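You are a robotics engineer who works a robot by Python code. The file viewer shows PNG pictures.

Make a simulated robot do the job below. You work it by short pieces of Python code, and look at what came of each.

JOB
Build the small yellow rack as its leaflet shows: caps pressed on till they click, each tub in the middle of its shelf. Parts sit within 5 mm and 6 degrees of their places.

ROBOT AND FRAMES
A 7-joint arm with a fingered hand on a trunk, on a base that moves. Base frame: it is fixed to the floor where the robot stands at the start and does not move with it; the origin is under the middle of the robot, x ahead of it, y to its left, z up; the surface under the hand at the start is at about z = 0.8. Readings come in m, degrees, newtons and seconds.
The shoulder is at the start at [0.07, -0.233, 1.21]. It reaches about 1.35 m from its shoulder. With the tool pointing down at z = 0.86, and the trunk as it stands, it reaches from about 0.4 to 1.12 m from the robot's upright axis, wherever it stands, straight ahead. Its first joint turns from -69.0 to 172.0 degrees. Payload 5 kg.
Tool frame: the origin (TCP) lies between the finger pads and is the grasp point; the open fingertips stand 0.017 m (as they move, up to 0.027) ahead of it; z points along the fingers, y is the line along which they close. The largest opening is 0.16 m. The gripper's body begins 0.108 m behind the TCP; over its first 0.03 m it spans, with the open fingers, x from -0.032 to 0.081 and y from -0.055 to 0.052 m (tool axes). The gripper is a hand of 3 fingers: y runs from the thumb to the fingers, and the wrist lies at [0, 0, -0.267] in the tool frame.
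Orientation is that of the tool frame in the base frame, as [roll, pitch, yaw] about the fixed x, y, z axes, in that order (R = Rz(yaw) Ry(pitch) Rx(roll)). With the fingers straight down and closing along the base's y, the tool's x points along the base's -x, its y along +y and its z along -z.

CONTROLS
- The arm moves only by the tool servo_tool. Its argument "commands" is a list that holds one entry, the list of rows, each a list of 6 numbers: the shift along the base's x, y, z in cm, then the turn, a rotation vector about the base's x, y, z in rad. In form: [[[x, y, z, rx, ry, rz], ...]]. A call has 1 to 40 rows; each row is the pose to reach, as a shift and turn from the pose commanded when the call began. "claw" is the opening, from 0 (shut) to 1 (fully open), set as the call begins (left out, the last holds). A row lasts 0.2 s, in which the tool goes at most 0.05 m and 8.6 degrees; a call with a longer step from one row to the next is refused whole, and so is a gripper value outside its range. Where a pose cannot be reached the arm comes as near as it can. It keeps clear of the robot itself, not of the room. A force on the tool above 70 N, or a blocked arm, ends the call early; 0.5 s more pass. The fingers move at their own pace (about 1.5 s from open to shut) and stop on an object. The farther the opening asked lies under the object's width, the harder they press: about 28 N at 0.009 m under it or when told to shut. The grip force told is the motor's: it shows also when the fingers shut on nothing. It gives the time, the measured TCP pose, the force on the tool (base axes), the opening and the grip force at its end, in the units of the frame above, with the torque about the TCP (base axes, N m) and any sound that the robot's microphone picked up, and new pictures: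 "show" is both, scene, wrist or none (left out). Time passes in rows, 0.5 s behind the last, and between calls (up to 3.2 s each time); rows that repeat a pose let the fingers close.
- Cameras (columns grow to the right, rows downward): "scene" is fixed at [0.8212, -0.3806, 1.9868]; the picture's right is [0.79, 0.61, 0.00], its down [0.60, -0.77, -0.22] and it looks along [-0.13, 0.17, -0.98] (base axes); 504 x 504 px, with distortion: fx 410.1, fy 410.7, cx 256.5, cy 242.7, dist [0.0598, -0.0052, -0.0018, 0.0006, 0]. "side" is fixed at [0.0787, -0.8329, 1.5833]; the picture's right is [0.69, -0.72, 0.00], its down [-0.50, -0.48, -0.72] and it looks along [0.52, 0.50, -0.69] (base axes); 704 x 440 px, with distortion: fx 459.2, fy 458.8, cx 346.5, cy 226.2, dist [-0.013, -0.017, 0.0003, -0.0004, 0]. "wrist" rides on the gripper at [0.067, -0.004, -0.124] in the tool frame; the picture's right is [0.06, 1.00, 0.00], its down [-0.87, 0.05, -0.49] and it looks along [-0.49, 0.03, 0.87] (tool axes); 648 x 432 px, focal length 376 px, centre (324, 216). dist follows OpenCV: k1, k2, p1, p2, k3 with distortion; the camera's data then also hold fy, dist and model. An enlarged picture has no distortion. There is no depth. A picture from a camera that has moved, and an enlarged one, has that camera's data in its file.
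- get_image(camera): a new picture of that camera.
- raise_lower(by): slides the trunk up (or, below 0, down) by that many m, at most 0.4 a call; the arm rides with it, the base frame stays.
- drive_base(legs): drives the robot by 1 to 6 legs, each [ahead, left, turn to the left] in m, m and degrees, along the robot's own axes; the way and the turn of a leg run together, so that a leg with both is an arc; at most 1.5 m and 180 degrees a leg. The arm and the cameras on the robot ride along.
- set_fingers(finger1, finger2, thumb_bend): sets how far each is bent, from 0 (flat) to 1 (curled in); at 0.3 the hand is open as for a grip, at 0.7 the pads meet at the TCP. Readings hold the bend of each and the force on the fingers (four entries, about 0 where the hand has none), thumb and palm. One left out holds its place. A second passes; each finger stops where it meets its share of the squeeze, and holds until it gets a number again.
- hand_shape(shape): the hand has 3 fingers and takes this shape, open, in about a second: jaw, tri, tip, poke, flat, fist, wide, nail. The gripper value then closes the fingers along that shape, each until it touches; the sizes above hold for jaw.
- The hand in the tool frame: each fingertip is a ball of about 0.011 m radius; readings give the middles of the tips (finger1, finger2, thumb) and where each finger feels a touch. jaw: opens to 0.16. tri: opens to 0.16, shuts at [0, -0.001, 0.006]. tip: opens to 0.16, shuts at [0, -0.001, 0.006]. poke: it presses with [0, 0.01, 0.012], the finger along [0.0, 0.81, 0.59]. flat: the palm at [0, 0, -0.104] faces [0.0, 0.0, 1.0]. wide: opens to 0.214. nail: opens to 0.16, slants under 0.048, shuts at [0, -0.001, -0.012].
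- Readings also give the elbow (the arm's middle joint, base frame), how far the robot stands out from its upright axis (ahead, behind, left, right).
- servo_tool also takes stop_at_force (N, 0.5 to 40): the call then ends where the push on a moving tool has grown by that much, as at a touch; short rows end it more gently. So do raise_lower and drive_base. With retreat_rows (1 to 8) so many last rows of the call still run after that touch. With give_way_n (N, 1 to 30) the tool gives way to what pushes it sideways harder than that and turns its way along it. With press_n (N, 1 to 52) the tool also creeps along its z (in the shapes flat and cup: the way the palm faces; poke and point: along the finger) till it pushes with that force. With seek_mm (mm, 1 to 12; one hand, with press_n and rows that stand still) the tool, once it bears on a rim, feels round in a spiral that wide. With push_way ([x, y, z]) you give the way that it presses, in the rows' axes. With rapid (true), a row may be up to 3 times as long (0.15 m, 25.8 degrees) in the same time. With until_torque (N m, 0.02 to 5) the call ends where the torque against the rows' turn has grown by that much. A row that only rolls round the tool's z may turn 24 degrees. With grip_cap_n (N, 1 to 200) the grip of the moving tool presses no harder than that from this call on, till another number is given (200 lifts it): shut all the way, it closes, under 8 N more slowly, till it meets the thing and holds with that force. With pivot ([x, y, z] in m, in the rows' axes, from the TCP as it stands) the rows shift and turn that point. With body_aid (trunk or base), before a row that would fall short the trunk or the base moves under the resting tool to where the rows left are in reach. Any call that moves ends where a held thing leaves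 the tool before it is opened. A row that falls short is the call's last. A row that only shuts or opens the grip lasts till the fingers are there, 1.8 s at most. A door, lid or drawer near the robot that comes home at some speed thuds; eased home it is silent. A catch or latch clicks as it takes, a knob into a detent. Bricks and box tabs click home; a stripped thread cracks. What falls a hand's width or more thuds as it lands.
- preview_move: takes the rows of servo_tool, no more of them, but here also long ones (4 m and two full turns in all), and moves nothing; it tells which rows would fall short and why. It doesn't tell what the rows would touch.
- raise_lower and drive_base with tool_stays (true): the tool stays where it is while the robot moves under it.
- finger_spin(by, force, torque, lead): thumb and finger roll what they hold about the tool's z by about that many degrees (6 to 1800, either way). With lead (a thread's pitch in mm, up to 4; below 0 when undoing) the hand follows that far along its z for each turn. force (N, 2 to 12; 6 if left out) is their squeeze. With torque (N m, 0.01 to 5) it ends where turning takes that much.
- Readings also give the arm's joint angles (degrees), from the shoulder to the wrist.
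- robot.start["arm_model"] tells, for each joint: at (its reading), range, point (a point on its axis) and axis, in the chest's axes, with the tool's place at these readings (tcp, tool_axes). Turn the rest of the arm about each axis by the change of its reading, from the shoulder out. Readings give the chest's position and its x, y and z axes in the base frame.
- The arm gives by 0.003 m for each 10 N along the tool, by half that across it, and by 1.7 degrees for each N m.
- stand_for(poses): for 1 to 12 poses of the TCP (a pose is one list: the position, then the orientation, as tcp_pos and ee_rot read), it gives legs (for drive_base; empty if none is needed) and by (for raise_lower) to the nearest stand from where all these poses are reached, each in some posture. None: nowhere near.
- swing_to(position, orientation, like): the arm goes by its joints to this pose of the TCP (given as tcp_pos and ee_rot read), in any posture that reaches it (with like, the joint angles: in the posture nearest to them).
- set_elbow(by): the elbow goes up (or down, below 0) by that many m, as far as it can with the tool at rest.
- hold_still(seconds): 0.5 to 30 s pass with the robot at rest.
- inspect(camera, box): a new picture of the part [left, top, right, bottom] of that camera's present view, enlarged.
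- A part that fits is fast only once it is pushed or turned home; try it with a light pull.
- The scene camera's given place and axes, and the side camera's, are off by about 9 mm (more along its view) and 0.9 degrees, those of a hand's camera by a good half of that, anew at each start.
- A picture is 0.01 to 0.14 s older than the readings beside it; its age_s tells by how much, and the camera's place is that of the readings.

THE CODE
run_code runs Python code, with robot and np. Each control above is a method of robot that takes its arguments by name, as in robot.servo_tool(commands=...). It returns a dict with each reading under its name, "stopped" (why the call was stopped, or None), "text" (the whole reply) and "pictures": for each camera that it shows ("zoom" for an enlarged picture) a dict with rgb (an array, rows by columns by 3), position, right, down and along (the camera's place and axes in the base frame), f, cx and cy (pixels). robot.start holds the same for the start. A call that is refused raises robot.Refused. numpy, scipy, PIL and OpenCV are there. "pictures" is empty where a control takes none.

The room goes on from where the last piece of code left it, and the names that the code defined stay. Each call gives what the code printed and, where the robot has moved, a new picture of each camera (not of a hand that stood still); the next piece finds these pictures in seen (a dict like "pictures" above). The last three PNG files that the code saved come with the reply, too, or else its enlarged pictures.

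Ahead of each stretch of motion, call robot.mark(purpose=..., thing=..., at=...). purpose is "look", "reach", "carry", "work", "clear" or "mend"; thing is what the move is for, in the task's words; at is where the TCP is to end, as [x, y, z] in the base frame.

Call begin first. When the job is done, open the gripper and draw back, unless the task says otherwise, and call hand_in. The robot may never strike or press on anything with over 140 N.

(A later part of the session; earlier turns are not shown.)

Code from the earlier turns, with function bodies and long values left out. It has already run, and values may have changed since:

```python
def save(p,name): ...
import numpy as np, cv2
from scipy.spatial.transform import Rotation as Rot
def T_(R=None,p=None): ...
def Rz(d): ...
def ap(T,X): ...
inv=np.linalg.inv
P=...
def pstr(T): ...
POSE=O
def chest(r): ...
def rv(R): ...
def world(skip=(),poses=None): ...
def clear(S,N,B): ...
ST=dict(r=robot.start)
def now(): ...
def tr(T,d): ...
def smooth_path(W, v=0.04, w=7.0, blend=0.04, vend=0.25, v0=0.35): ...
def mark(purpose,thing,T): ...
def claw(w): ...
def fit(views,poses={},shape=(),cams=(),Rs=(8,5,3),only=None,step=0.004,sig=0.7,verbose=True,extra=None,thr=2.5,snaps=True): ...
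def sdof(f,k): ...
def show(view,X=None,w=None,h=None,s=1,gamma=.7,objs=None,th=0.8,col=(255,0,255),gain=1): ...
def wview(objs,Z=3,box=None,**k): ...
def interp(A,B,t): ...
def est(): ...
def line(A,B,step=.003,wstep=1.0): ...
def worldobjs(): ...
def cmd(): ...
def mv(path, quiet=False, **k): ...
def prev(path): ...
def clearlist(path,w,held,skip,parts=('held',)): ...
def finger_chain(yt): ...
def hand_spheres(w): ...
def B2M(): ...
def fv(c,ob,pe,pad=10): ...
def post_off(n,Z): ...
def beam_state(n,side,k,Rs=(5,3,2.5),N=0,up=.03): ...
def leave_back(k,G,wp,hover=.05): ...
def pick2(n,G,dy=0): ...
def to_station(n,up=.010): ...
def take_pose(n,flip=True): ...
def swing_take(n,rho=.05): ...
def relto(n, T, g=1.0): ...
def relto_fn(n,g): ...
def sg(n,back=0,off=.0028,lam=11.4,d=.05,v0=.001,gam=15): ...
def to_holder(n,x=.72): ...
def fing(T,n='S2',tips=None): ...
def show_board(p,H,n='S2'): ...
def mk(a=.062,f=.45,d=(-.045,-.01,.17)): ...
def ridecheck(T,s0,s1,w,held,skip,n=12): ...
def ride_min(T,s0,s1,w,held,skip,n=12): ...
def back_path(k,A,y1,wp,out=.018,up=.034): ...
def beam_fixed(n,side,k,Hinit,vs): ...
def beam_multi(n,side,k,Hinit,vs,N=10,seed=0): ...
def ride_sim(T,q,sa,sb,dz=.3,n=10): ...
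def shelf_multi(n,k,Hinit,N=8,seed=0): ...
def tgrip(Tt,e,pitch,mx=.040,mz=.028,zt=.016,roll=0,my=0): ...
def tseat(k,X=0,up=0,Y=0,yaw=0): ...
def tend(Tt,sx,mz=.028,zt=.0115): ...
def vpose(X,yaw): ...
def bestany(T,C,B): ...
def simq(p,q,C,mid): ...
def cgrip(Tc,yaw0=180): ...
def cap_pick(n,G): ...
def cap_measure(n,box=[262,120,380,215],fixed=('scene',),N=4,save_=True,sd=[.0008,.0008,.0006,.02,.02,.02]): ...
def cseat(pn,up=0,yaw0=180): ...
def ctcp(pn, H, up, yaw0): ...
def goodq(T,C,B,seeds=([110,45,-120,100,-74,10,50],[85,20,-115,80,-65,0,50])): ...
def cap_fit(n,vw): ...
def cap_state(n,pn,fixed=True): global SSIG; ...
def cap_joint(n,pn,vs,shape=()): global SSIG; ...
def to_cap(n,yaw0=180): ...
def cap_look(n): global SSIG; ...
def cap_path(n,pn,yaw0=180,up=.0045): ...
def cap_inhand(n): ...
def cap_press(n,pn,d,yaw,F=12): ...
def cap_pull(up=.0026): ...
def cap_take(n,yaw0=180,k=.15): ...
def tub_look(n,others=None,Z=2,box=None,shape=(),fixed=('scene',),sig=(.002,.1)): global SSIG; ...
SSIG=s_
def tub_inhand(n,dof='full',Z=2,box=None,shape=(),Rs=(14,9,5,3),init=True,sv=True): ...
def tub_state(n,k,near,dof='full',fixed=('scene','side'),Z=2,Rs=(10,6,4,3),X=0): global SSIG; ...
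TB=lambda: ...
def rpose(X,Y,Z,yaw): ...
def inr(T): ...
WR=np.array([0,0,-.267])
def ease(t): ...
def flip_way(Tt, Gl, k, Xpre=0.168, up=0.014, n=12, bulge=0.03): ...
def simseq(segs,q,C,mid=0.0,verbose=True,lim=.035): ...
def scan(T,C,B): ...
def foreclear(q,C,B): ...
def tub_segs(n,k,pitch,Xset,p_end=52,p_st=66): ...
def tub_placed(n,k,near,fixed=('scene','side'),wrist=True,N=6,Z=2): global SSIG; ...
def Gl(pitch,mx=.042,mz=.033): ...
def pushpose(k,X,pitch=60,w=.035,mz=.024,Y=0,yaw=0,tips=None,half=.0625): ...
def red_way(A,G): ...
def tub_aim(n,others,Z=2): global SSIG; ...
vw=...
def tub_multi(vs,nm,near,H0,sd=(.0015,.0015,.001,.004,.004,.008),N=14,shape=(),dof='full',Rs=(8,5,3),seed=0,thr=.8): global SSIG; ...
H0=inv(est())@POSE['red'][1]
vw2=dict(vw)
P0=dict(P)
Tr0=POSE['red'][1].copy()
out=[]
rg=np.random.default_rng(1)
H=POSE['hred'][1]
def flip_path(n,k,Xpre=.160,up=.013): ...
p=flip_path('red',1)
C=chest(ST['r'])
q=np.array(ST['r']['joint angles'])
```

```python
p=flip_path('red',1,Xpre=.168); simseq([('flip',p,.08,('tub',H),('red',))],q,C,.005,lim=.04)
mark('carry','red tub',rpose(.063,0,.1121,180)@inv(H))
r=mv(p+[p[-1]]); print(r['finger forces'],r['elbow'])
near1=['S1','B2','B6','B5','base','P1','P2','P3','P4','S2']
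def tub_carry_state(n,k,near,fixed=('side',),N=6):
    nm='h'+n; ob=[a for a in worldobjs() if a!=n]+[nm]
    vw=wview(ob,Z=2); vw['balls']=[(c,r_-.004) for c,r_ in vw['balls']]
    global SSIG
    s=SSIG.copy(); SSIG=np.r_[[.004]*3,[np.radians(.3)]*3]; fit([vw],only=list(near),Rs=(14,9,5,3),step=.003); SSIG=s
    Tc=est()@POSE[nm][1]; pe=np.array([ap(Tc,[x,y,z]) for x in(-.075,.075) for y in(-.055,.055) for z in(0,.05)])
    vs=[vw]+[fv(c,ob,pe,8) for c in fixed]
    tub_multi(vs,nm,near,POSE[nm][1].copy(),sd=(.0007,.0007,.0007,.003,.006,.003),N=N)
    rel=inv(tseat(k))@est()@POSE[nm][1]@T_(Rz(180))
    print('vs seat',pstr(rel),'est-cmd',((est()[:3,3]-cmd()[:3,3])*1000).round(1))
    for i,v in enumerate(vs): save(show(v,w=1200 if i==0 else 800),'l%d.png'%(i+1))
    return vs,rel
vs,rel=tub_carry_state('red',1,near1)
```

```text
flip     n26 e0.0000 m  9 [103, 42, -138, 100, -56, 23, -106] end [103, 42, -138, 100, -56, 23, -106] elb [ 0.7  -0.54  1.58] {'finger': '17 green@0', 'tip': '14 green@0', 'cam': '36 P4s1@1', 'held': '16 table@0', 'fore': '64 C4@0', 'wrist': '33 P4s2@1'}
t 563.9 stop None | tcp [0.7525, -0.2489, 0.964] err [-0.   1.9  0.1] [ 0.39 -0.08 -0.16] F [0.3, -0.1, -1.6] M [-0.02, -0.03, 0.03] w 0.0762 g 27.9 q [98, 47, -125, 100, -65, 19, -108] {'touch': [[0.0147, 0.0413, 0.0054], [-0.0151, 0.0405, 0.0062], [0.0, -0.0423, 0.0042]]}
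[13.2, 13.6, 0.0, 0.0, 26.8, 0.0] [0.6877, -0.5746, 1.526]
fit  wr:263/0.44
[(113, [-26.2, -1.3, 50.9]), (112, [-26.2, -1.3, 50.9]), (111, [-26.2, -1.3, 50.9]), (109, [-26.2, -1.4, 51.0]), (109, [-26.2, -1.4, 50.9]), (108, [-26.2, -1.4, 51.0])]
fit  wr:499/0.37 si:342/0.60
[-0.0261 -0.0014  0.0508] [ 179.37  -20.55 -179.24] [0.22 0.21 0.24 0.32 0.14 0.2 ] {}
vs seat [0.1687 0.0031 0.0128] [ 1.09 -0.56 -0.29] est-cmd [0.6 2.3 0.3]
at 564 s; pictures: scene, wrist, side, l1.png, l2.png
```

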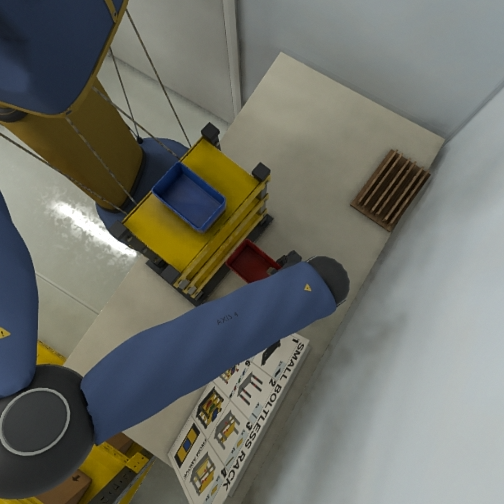

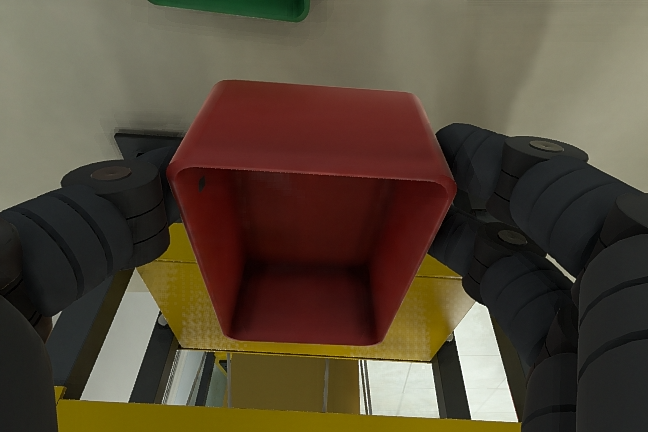

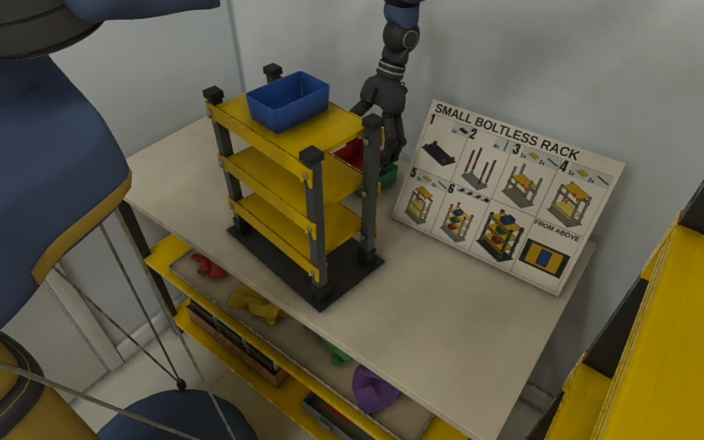

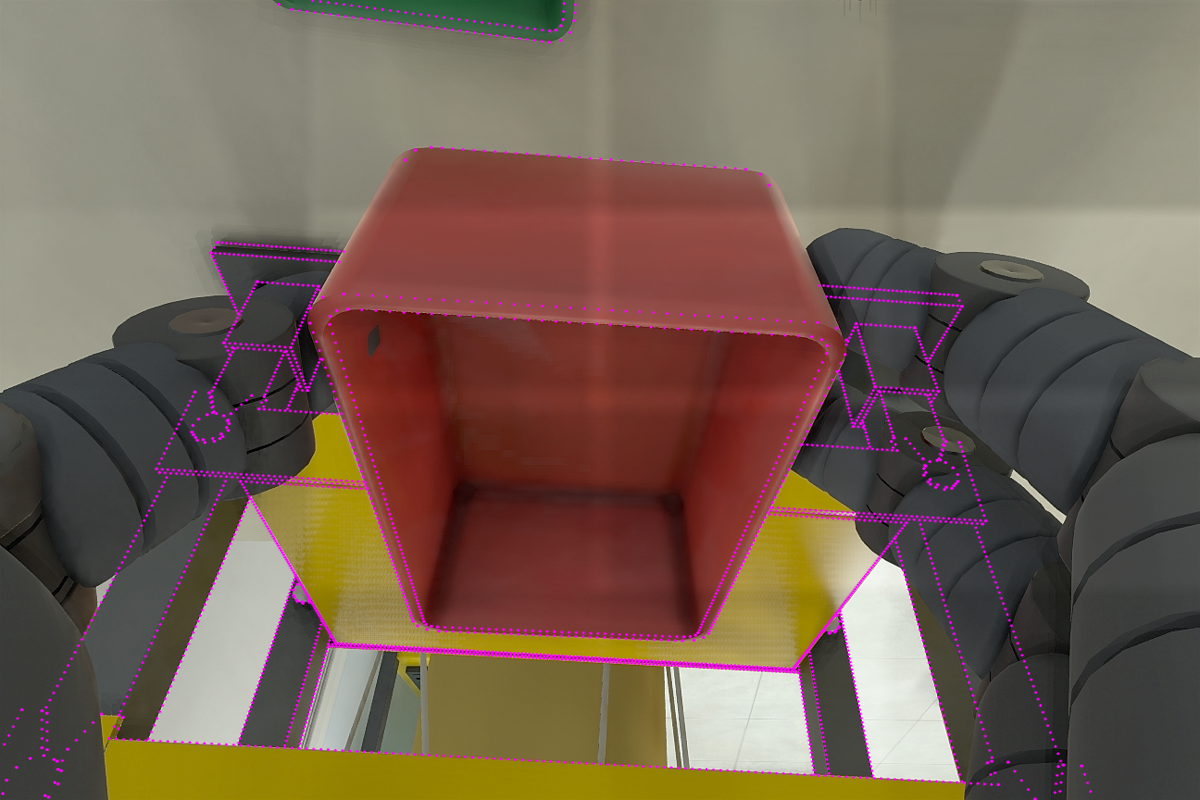

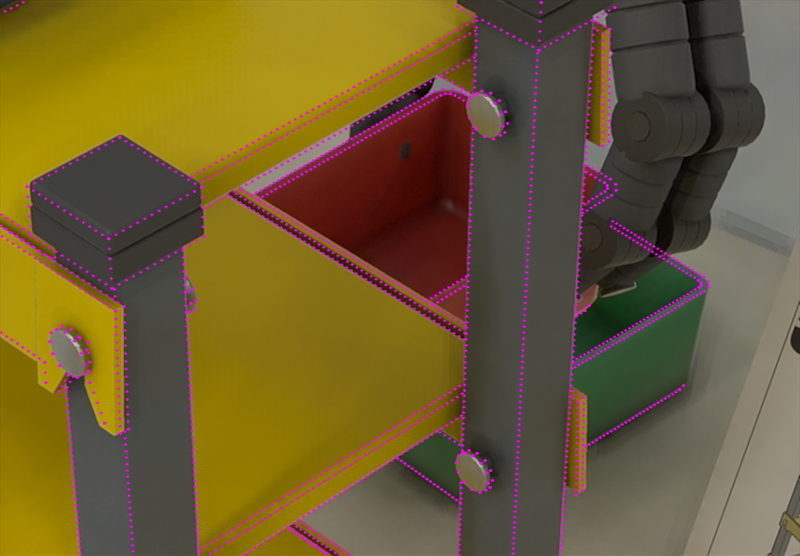

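```python
def goal_from(n,Tt,lev=.7):
    # command that brings the held tub to Tt, with the present offset between aim and measured pose taken along
    H=POSE['h'+n][1]; E=est(); A=cmd(); G=Tt@inv(H)
    dR=Rot.from_rotvec(rv(G[:3,:3]@E[:3,:3].T)*lev).as_matrix(); Rn=dR@E[:3,:3]
    pos=Tt[:3,3]-Rn@H[:3,3]
    return T_(dR@A[:3,:3],pos-(E[:3,3]-A[:3,3]))
T1=goal_from('red',rpose(.063,0,.1121+.005,180)); Tm=goal_from('red',rpose(.11,0,.1121+.010,180))
p=smooth_path([cmd(),Tm,T1],v=.018,w=3,blend=.02,v0=.4,vend=.2); print(len(p))
simseq([('in',[tr(T,est()[:3,3]-cmd()[:3,3]) for T in p],.078,('tub',POSE['hred'][1]),('red',))],np.array(ST['r']['joint angles']),chest(ST['r']),.005)
r=mv(p)
vs,rel=tub_carry_state('red',1,near1,N=3)
```

```text
8
in       n 8 e0.0000 m 18 [97, 48, -125, 105, -66, 16, -105] end [95, 50, -124, 113, -65, 12, -100] elb [ 0.68 -0.61  1.51] {'tip': '18 B6@7', 'held': '5 S1@7', 'finger': '7 B6@7'}
t 565.8 stop None | tcp [0.644, -0.248, 0.9565] err [-3.1  2.4  0.7] [ 0.11 -0.18  0.03] F [0.0, 0.4, -0.9] M [0.01, -0.03, 0.01] w 0.0762 g 27.9 q [96, 50, -125, 114, -64, 12, -99] {'touch': [[0.014, 0.0414, 0.0052], [-0.0145, 0.0415, 0.0056], [-0.0002, -0.0419, 0.0041]]}
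fit  wr:413/0.58
[(108, [-25.8, -1.4, 50.5]), (106, [-25.8, -1.5, 50.5]), (106, [-25.8, -1.5, 50.5])]
fit  wr:709/0.45 si:459/0.83
[-0.0258 -0.0014  0.0506] [ 179.46  -20.65 -179.18] [0.22 0.23 0.25 0.37 0.14 0.19] {}
vs seat [ 0.0619 -0.0014  0.0053] [-0.29 -0.33  0.09] est-cmd [-0.9  1.5  0.5]
at 566 s; pictures: scene, wrist, side, l1.png, l2.png
```

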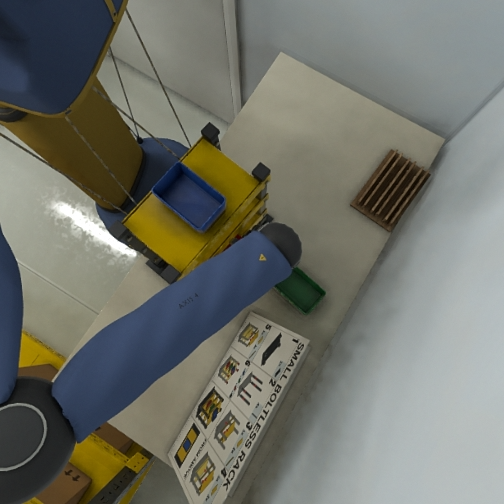

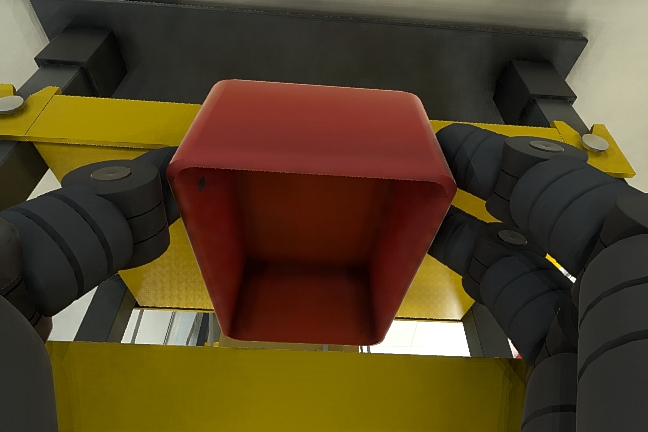

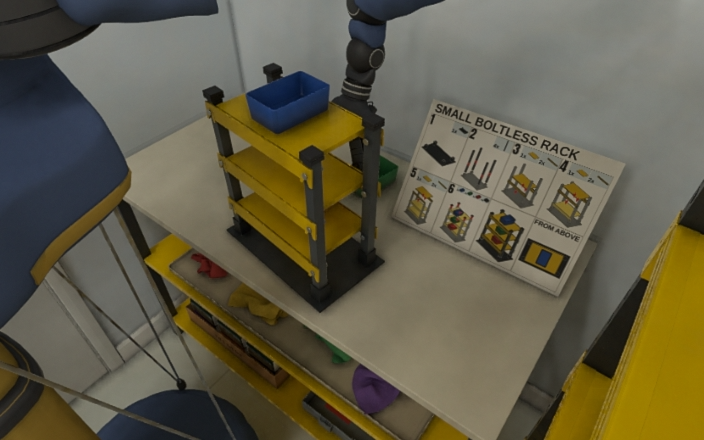

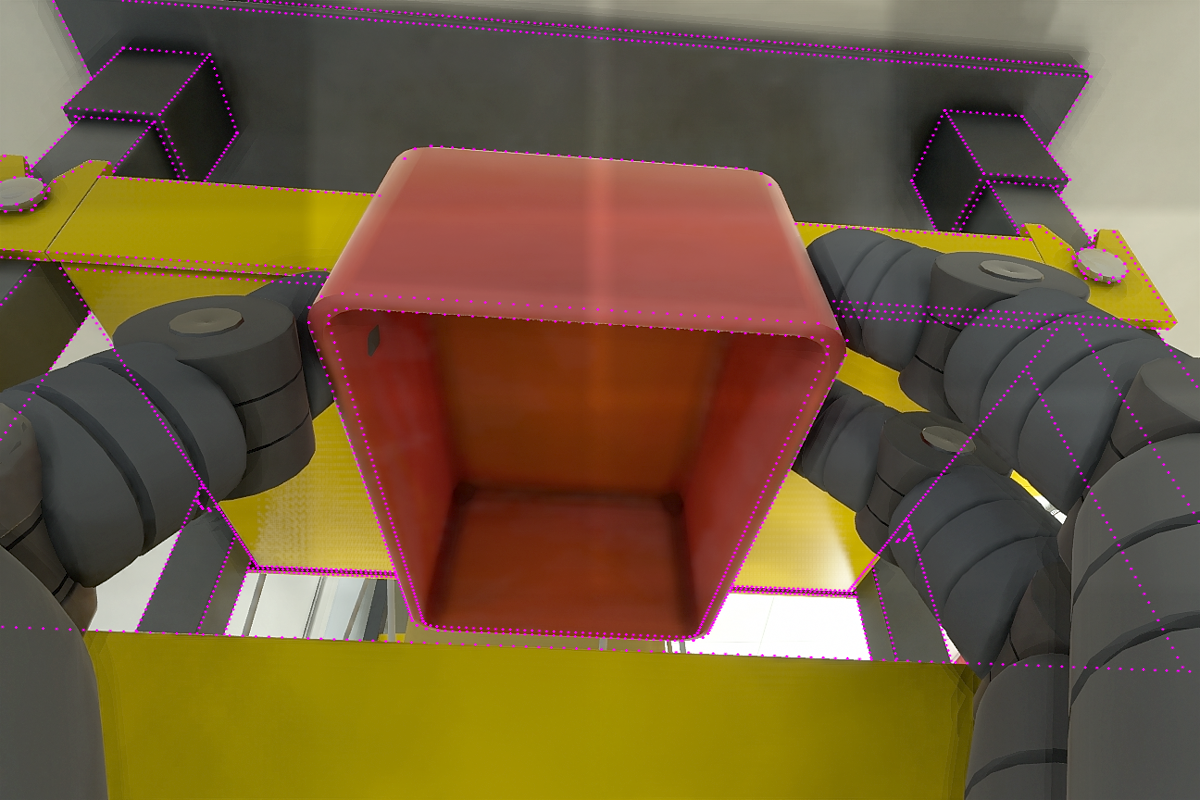

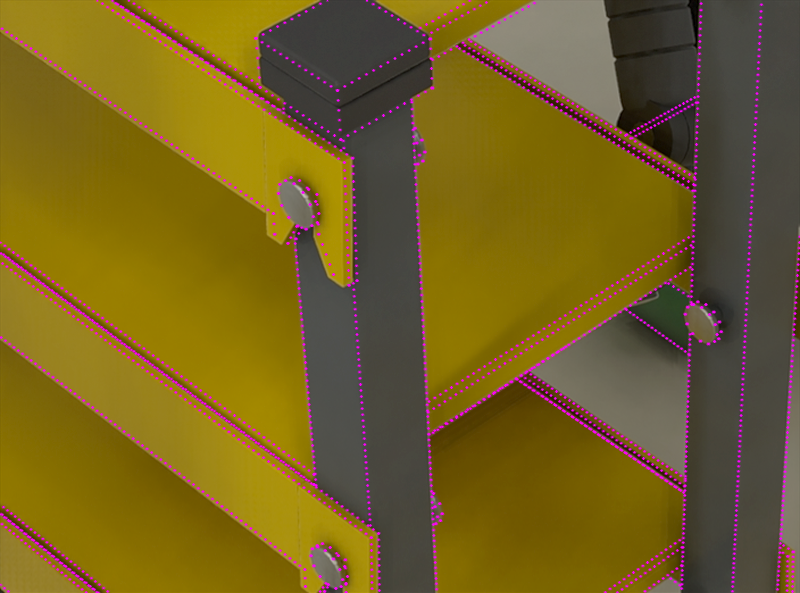

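```python
A=cmd(); B=tr(A,TB()[:3,1]*.0011); z=now()[2,3]
r=mv([tr(B,[0,0,-d]) for d in(.0018,.0032,.0044,.0055,.0066,.0077,.0088)],stop_at_force=2.5); print(round((z-now()[2,3])*1000,1),r['finger forces'])
vs,rel=tub_carry_state('red',1,near1,N=3,fixed=())
```

```text
t 567.1 stop stopped in row 4: the force on the tool changed by as much as was asked; the commanded pose now lies on the row's line, as far along as the tool got | tcp [0.645, -0.2463, 0.951] err [-2.1  3.  -0. ] [ 0.11 -0.08  0.13] F [0.2, -0.1, -1.1] M [0.01, 0.03, 0.02] w 0.0761 g 28.9 q [96, 50, -125, 113, -64, 12, -99] {'touch': [[0.015, 0.0412, 0.0051], [-0.015, 0.0411, 0.0063], [-0.0004, -0.0419, 0.0043]]}
5.5 [13.5, 14.0, 0.0, 0.0, 27.4, 0.0]
fit  wr:410/0.53
[(100, [-26.0, -1.3, 50.4]), (99, [-26.0, -1.4, 50.4]), (99, [-26.0, -1.4, 50.4])]
fit  wr:707/0.40
[-0.026  -0.0014  0.0505] [ 179.48  -20.42 -179.25] [0.22 0.24 0.25 0.38 0.14 0.2 ] {}
vs seat [0.0616 0.0006 0.0012] [-0.23 -0.06  0.14] est-cmd [-1.   2.4  1. ]
at 567 s; pictures: scene, wrist, side, l1.png
```

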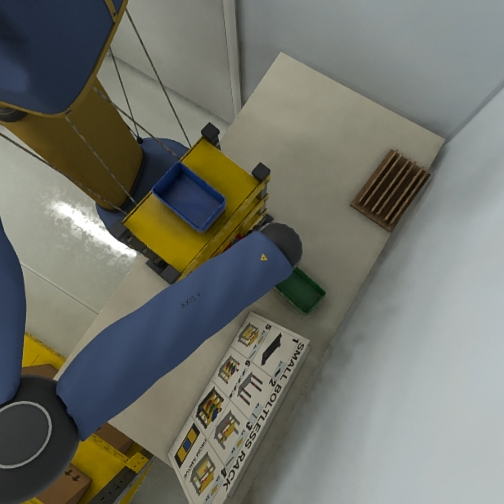

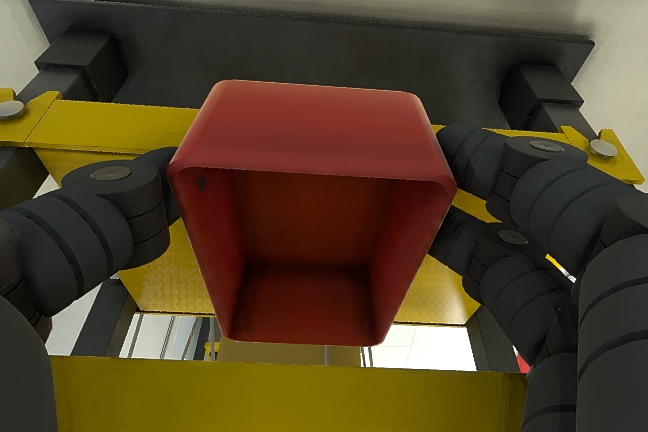

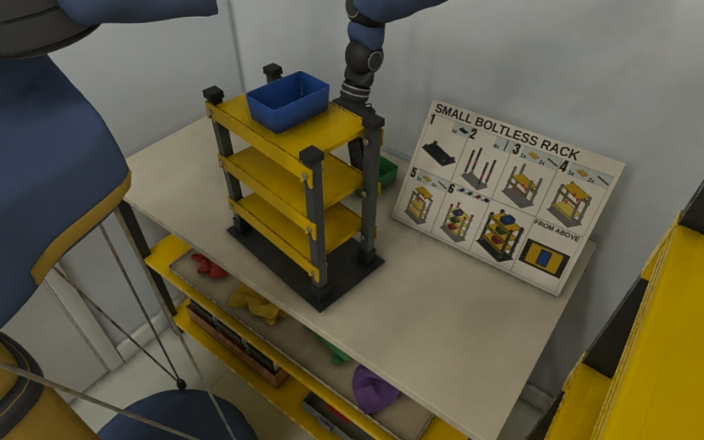

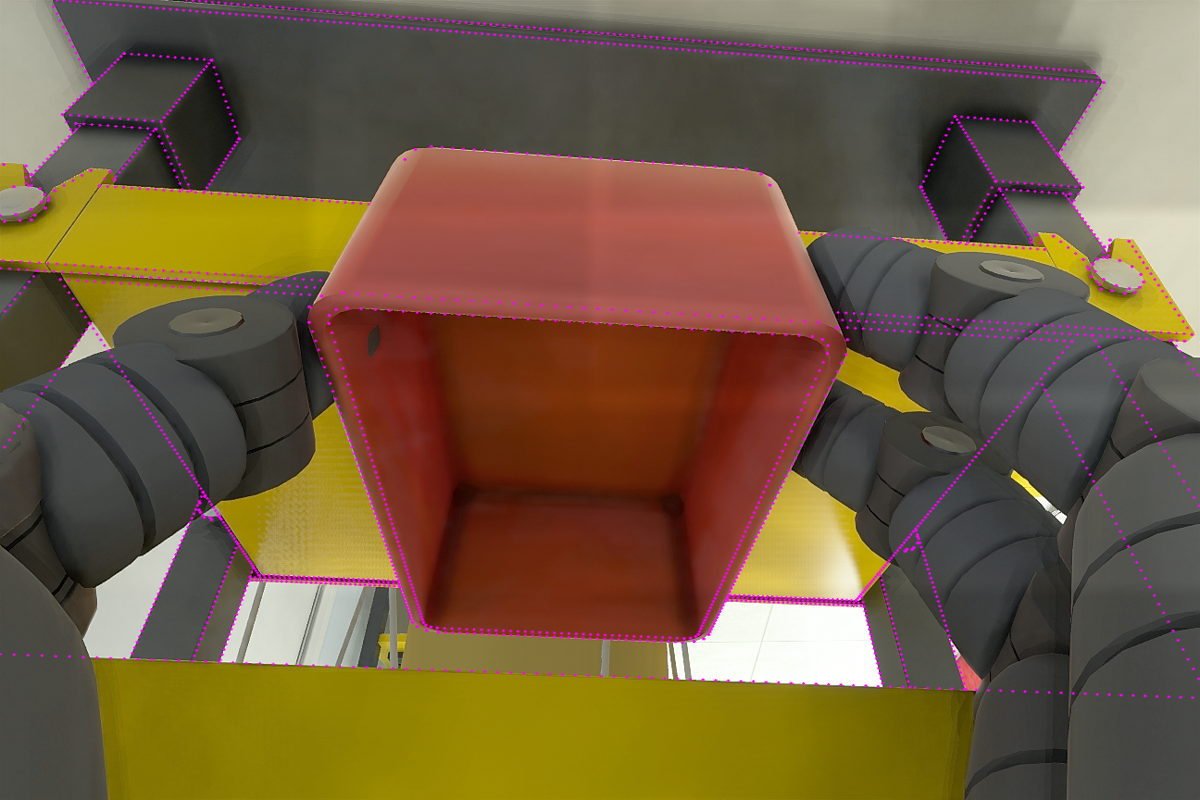

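```python
POSE['red'][1]=rpose(.0616,.0006,.1121,180.14)
def hs2(w):
    S,N=hand_spheres(w); ex=[]
    ch=finger_chain(w/2+.011)
    for x,sg in((.015,1),(-.015,1),(0,-1)):
        for j,(r_,h) in((1,(.010,.0075)),(2,(.009,.0065))):
            for dx in(-h,h): ex.append([x+dx,sg*ch[j][0],ch[j][1],r_])
    return np.r_[S,ex],N+['hub']*len(ex)
B=world(('red',))
for w in(.035,.046):
  for pitch in(46,49,52,55):
    row=[]
    for mz in(.024,.028,.032,.036):
        T=pushpose(1,0,pitch,w=w,mz=mz); HS,HN=hs2(w); c=clear(np.c_[ap(T,HS[:,:3]),HS[:,3]],HN,B)
        S=np.c_[ap(T,HS[:,:3]),HS[:,3]]
        lo=min(v[0] for v in clear(S,HN,{k:B[k] for k in('B2','B2l','S1')}).values()); hi=min(v[0] for v in clear(S,HN,{k:B[k] for k in('B6','B6l','S2')}).values())
        row.append('mz%d: %.1f/%.1f'%(mz*1000,lo*1000,hi*1000))
    print(w,pitch,'  '.join(row))
T=pushpose(1,0,50,w=.046,mz=.03); print(pstr(inr(T)),ap(inr(T),np.array([[.015,.033,.006],[-.015,.033,.006],[0,-.0355,.0047]])).round(4))
```

```text
0.035 46 mz24: 0.6/14.6  mz28: 2.2/13.2  mz32: 4.8/11.8  mz36: 7.8/9.7
0.035 49 mz24: 1.9/11.3  mz28: 3.7/10.0  mz32: 6.3/9.1  mz36: 9.4/7.0
0.035 52 mz24: 3.2/8.0  mz28: 5.2/6.8  mz32: 7.9/6.4  mz36: 10.9/4.3
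0.035 55 mz24: 4.6/4.7  mz28: 6.7/3.5  mz32: 9.4/3.5  mz36: 12.5/1.6
0.046 46 mz24: 0.7/16.4  mz28: 2.3/14.9  mz32: 4.7/13.4  mz36: 7.7/11.3
0.046 49 mz24: 2.0/13.1  mz28: 3.8/11.7  mz32: 6.3/10.7  mz36: 9.3/8.6
0.046 52 mz24: 3.4/9.7  mz28: 5.3/8.5  mz32: 7.9/7.9  mz36: 10.9/5.9
0.046 55 mz24: 4.7/6.4  mz28: 6.8/5.3  mz32: 9.4/5.1  mz36: 12.4/3.2
[0.0828 0.0005 0.1413] [-169.15   38.74   17.02] [[ 0.0959 -0.0282  0.1225]
 [ 0.0735 -0.0351  0.1413]
 [ 0.0735  0.0351  0.1429]]
at 567 s; pictures: none, as the robot has not moved
```

```python
wp=.038
def push_prep(n,k,gap=.009):
    A=cmd(); off=est()[:3,3]-A[:3,3]; t=inr(POSE[n][1]); Xh=TB()[:3,0]
    P0=tr(pushpose(k,t[0,3]+gap,51,w=wp,mz=.033,Y=t[1,3]),-off)
    O=T_(interp(A,P0,.35)[:3,:3],A[:3,3]+Xh*.056)
    a=[A,A]+smooth_path([A,T_(A[:3,:3],A[:3,3]+Xh*.02),O],v=.016,w=4,blend=.01,v0=.4,vend=.5)
    b=line(O,P0,.004,4.5)
    return a,b,off
a,b,off=push_prep('red',1); print(len(a),len(b))
pu=[tr(pushpose(1,X,51,w=wp,mz=.033),-off) for X in np.linspace(.07,0,6)]
sh=lambda L:[tr(T,off) for T in L]
q=np.array(ST['r']['joint angles']); C=chest(ST['r'])
simseq([('out',sh(a[2:]),.099,None,()),('turn',sh(b),.07,None,()),('turn',sh(b),wp,None,()),('push',sh(pu),wp,None,('red',))],q,C,.005,lim=.045)
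prev(a+b+pu)
for T in sh(a[-1:]+b): print(ap(inr(T),np.array([[.015,.03,.006],[-.015,.03,.006],[0,-.032,.0047]])).round(4).tolist())
```

```text
7 4
out      n 5 e0.0000 m 17 [94, 47, -125, 100, -67, 23, -113] end [94, 47, -125, 100, -67, 23, -113] elb [ 0.69 -0.58  1.5 ] {'tip': '5 red@1', 'finger': '14 red@0'}
turn     n 4 e0.0000 m 13 [92, 42, -127, 91, -70, 37, -130] end [92, 42, -127, 91, -70, 37, -130] elb [ 0.71 -0.54  1.49] {'tip': '4 red@3', 'finger': '20 red@3'}
turn     n 4 e0.0000 m 13 [92, 42, -126, 91, -71, 37, -130] end [92, 42, -126, 91, -71, 37, -130] elb [ 0.71 -0.54  1.49] {'tip': '7 red@3', 'finger': '18 red@3'}
push     n 6 e0.0000 m 13 [92, 42, -126, 91, -71, 37, -130] end [91, 46, -124, 102, -68, 31, -123] elb [ 0.69 -0.57  1.48] {'tip': '8 B2@5', 'finger': '7 B6@5'}
preview: every row is in reach
[[0.1727, -0.0282, 0.1382], [0.1461, -0.0311, 0.1517], [0.1547, 0.0321, 0.1488]]
[[0.1714, -0.0272, 0.1351], [0.1456, -0.0312, 0.1499], [0.152, 0.0322, 0.148]]
[[0.17, -0.0261, 0.132], [0.1452, -0.0314, 0.148], [0.1492, 0.0323, 0.1473]]
[[0.1685, -0.025, 0.1289], [0.1447, -0.0315, 0.1461], [0.1466, 0.0323, 0.1466]]
[[0.1668, -0.0238, 0.1259], [0.1443, -0.0315, 0.1441], [0.144, 0.0322, 0.146]]
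at 567 s; pictures: scene, wrist, side
```

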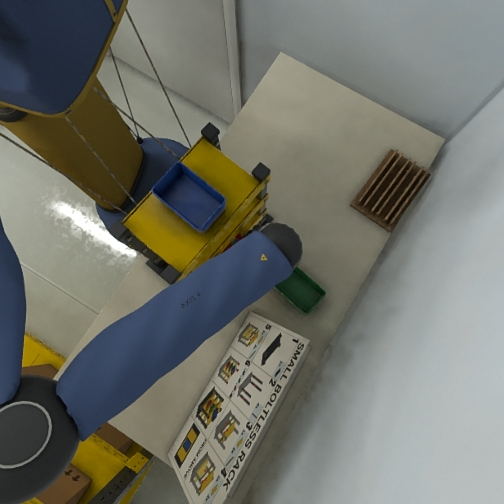

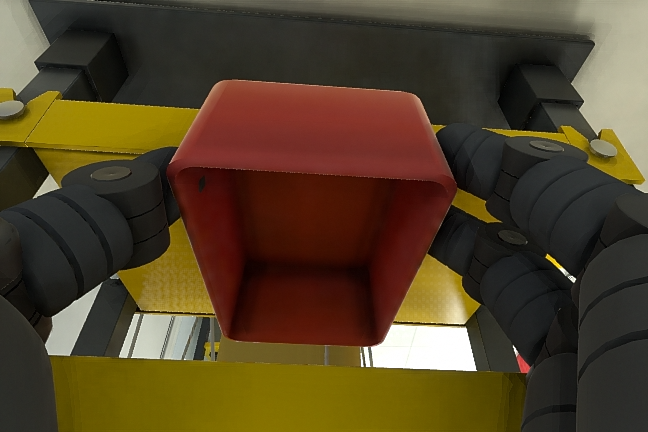

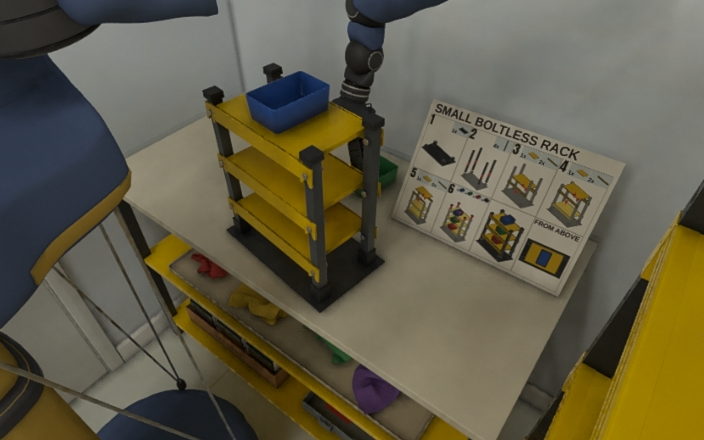

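```python
def push_prep(n,k,gap=.014):
    A=cmd(); off=est()[:3,3]-A[:3,3]; t=inr(POSE[n][1]); Xh=TB()[:3,0]
    P0=tr(pushpose(k,t[0,3]+gap,51,w=wp,mz=.033,Y=t[1,3]),-off)
    O=T_(interp(A,P0,.35)[:3,:3],A[:3,3]+Xh*.060); A1=tr(A,[0,0,-.0006])
    a=[A1,A1]+smooth_path([A1,T_(A[:3,:3],A1[:3,3]+Xh*.022),O],v=.016,w=4,blend=.01,v0=.4,vend=.5)
    return a,line(O,P0,.004,4.5)
a,b=push_prep('red',1)
mark('clear','red tub',a[-1]); r=mv(a,claw=claw(.104))
mark('reach','red tub',b[-1]); r=mv(b+[b[-1]],claw=claw(wp)); print(r['fingertips'],r['finger forces'])
def tub_on(n,k,near,N=8,fixed=(),sd=(.0015,.0015,.5)):
    ob=worldobjs(); vw=wview(ob,Z=2); vw['balls']=[(c,r_-.002) for c,r_ in vw['balls']]
    global SSIG
    s=SSIG.copy(); SSIG=np.r_[[.004]*3,[np.radians(.3)]*3]; fit([vw],only=list(near),Rs=(14,9,5,3),step=.003); SSIG=s
    T0=POSE[n][1].copy(); pe=np.array([ap(T0,[x,y,z]) for x in(-.08,.08) for y in(-.06,.06) for z in(0,.05)])
    vs=[vw]+[fv(c,ob,pe,8) for c in fixed]; rg=np.random.default_rng(0); out=[]
    for i in range(N):
        d=rg.normal(size=3)*np.array(sd)*(i>0); POSE[n][1]=T0@T_(Rz(d[2]),[d[0],d[1],0])
        f=fit(vs,{n:'plane'},only=[n],Rs=(10,6,3),step=.002,snaps=False,verbose=False); e=np.concatenate(f['r']); out.append((int((np.abs(e)<1).sum()),POSE[n][1].copy()))
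    out.sort(key=lambda a:-a[0]); print([(o[0],(inr(o[1])[:2,3]*1000).round(1).tolist()) for o in out]); POSE[n][1]=out[0][1]
    f=fit(vs,{n:'plane'},only=[n]+list(near),Rs=(3,2.5),step=.002)
    print(n,'vs middle',pstr(inv(tseat(k))@POSE[n][1]@T_(Rz(180))),'est-cmd',((est()[:3,3]-cmd()[:3,3])*1000).round(1))
    print('tips (rack frame, over shelf)',(ap(inv(tseat(k))@est(),np.array(ST['r']['fingertips']))*1000).round(1).tolist())
    for i,v in enumerate(vs): save(show(v,w=1200 if i==0 else 800),'l%d.png'%(i+1))
    return vs
vs=tub_on('red',1,near1)
```

```text
t 573.8 stop None | tcp [0.7062, -0.2481, 0.9514] err [-0.9  2.8  0.4] [ 0.28 -0.   -0.02] F [-0.1, 0.0, 0.6] M [-0.01, -0.01, -0.02] w 0.0995 g 0.0 q [95, 47, -125, 101, -66, 23, -113] {}
t 575.3 stop None | tcp [0.7003, -0.2471, 0.9444] err [-1.6  2.6  0.5] [ 0.05 -0.05  0.03] F [0.7, -0.5, 0.1] M [0.01, -0.01, 0.01] w 0.0388 g 0.0 q [93, 42, -127, 91, -70, 37, -130] {}
[[0.0149, 0.0286, 0.0055], [-0.0149, 0.029, 0.0057], [-0.0006, -0.0308, 0.0036]] [0.0, 0.0, 0.0, 0.0, 0.0, 0.0]
fit  wr:316/0.48
[(77, [51.9, -1.5]), (76, [51.9, -1.4]), (53, [57.5, -2.1]), (53, [57.5, -2.2]), (48, [56.6, -1.2]), (46, [56.9, -1.5]), (44, [57.0, -1.6]), (44, [57.0, -1.6])]
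fit  wr:584/0.55
red vs middle [ 0.0519 -0.0012  0.    ] [ 0.    0.   -1.35] est-cmd [0.1 1.8 1.7]
tips (rack frame, over shelf) [[172.9, -23.1, 15.1], [150.4, -31.1, 33.0], [150.5, 30.3, 35.7]]
at 575 s; pictures: scene, wrist, side, l1.png
```

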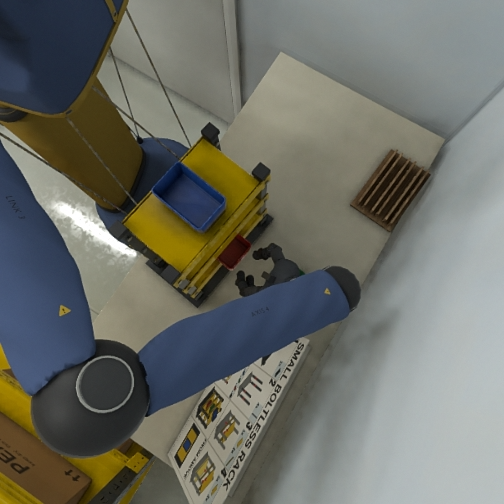

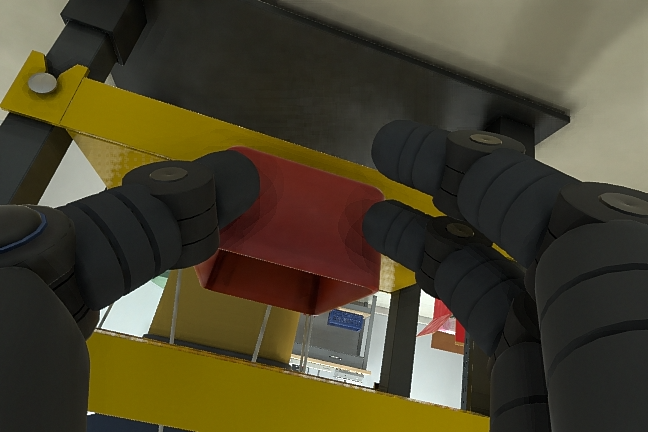

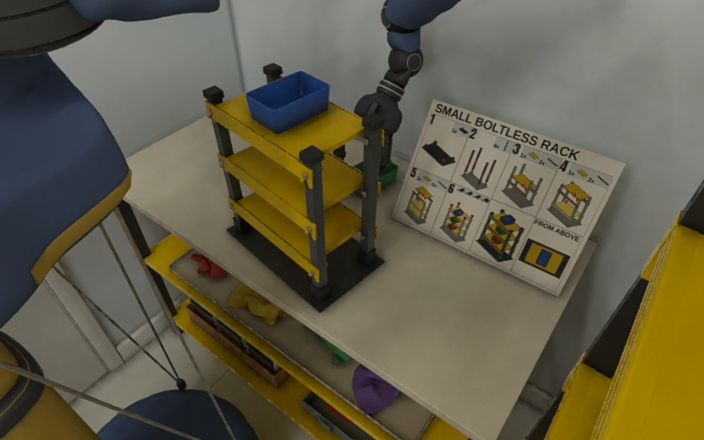

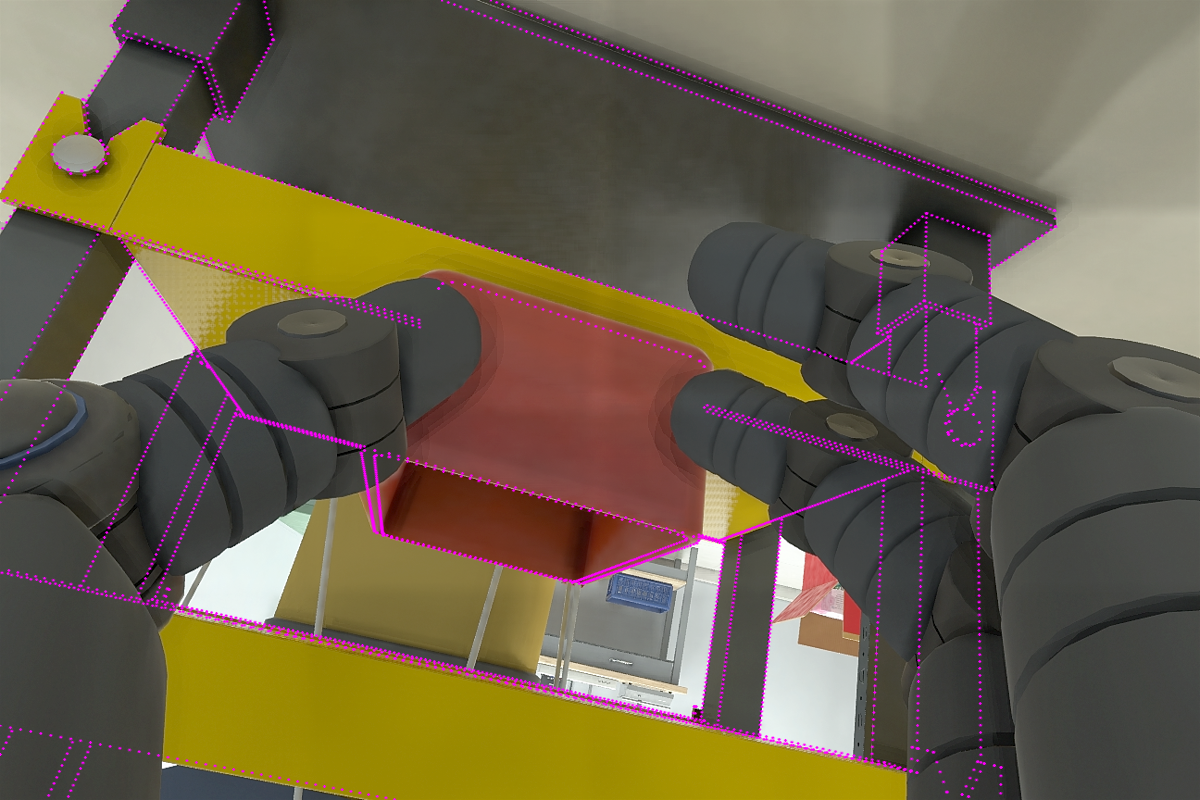

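```python
def tub_full(n,k,T0,near,vw,fixed=('scene',),N=10,sd=(.002,.001,.0008,.002,.005,.006),dof='full',Rs=(8,5,3)):
    ob=worldobjs(); pe=np.array([ap(T0,[x,y,z]) for x in(-.08,.08) for y in(-.06,.06) for z in(0,.05)])
    vs=[vw]+[fv(c,ob,pe,6) for c in fixed]; rg=np.random.default_rng(0); out=[]
    for v in vs[1:]: v['balls']=[(c,r_*.85) for c,r_ in v['balls']]
    for i in range(N):
        d=rg.normal(size=6)*np.array(sd)*(i>0); POSE[n][1]=T0@T_(Rot.from_rotvec(d[3:]).as_matrix(),d[:3])
        f=fit(vs,{n:dof},only=[n],Rs=Rs,step=.002,snaps=False,verbose=False); e=np.concatenate(f['r']); out.append((int((np.abs(e)<1).sum()),POSE[n][1].copy()))
    out.sort(key=lambda a:-a[0]); print([(o[0],((inv(tseat(k))@o[1])[:3,3]*1000).round(1).tolist()) for o in out]); POSE[n][1]=out[0][1]
    f=fit(vs,{n:dof},only=[n]+list(near),Rs=(3,2.5),step=.002)
    print(n,'vs middle',pstr(inv(tseat(k))@POSE[n][1]@T_(Rz(180))),sdof(f,n))
    for i,v in enumerate(vs): save(show(v,w=1200 if i==0 else 800),'l%d.png'%(i+1))
    return vs
vs=tub_full('red',1,rpose(.0616,.0006,.1131,180.14),near1,vs[0])
```

```text
[(167, [61.3, 0.5, 1.8]), (166, [61.3, 0.6, 1.8]), (166, [61.3, 0.6, 1.8]), (143, [62.0, 0.6, 1.7]), (142, [58.4, 0.0, 1.2]), (141, [58.2, 0.2, 1.3]), (139, [58.4, 0.0, 1.2]), (135, [62.0, 0.5, 1.8]), (131, [63.0, 0.7, 2.1]), (120, [65.3, 0.4, 1.7])]
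fit  wr:586/0.46 sc:702/0.89
red vs middle [0.0613 0.0005 0.0019] [ 0.55 -0.21  0.1 ] [0.19 0.29 0.22 0.37 0.19 0.25]
at 575 s; pictures: l1.png, l2.png
```

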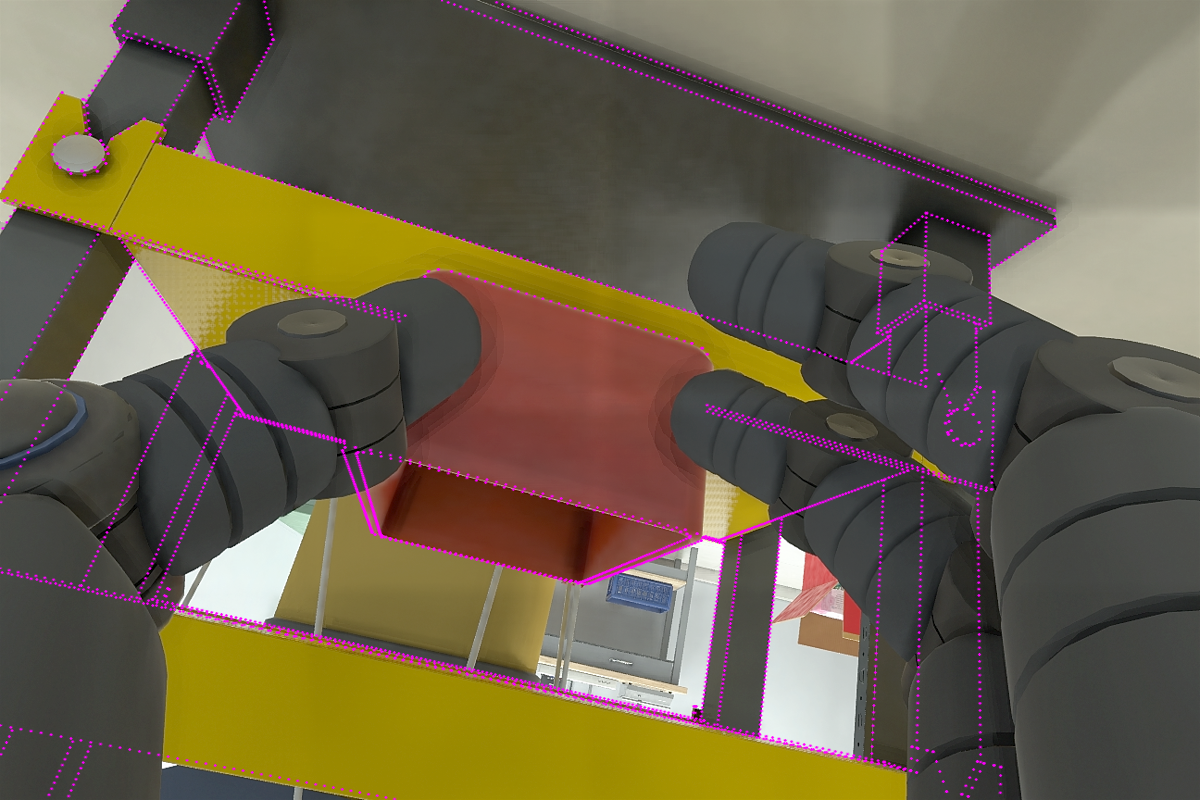

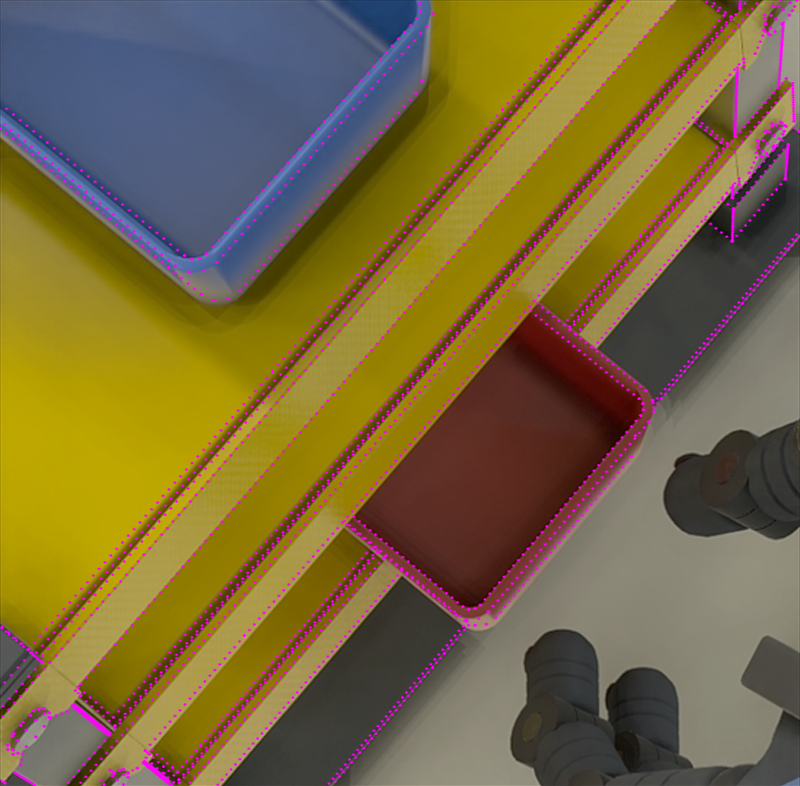

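```python
def push_home(n,k,short=.001,dy=0):
    A=cmd(); tips=ap(inv(tseat(k))@est(),np.array(ST['r']['fingertips'])); x0=(tips[1,0]+tips[2,0])/2; L=x0-(.075+short)
    T1=tr(A,-TB()[:3,0]*L+TB()[:3,1]*dy); print('push',round(L*1000,1))
    mark('work',n+' tub',T1)
    r=mv(line(A,T1,.005),stop_at_force=5); print(r['finger forces'])
    POSE[n][1]=rpose(short,0,.1136+.12*(k-1),180); return r
r=push_home('red',1,dy=-.0003)
ob=worldobjs(); vw=wview(ob,Z=2); vw['balls']=[(c,r_-.002) for c,r_ in vw['balls']]
s_=SSIG.copy(); SSIG=np.r_[[.004]*3,[np.radians(.3)]*3]; fit([vw],only=near1,Rs=(14,9,5,3),step=.003); SSIG=s_
print('tips',(ap(inv(tseat(1))@est(),np.array(ST['r']['fingertips']))*1000).round(1).tolist(),'est-cmd',((est()[:3,3]-cmd()[:3,3])*1000).round(1))
vs=tub_full('red',1,POSE['red'][1].copy(),near1,vw,fixed=('scene','side'))
```

```text
push 74.6
t 578.7 stop None | tcp [0.6253, -0.2459, 0.9457] err [-2.   2.   1.8] [ 0.05 -0.05  0.03] F [0.4, 0.2, 0.1] M [0.01, 0.05, 0.0] w 0.0379 g 0.1 q [93, 46, -126, 103, -66, 32, -122] {}
[0.0, 0.1, 0.1, 0.0, 0.1, 0.1]
fit  wr:253/0.51
tips [[97.6, -22.9, 13.8], [74.0, -30.6, 31.1], [74.5, 31.0, 33.0]] est-cmd [-0.6  2.3  0.3]
[(125, [-0.8, -1.3, 1.9]), (123, [-0.8, -1.4, 1.9]), (110, [-1.3, -1.6, 1.8]), (97, [-1.3, -0.5, 1.5]), (92, [-0.7, 0.3, 1.6]), (91, [2.8, 0.0, 2.2]), (85, [5.0, -0.1, 2.7]), (82, [3.1, 1.2, 1.9]), (79, [2.9, 1.3, 2.2]), (64, [4.8, 0.9, 1.7])]
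fit  wr:462/0.42 sc:249/1.20 si:545/1.01
red vs middle [-0.0008 -0.0014  0.0019] [-0.38 -0.37  1.43] [0.4  0.26 0.15 0.4  0.21 0.28]
at 579 s; pictures: scene, wrist, side, l1.png, l2.png, l3.png
```

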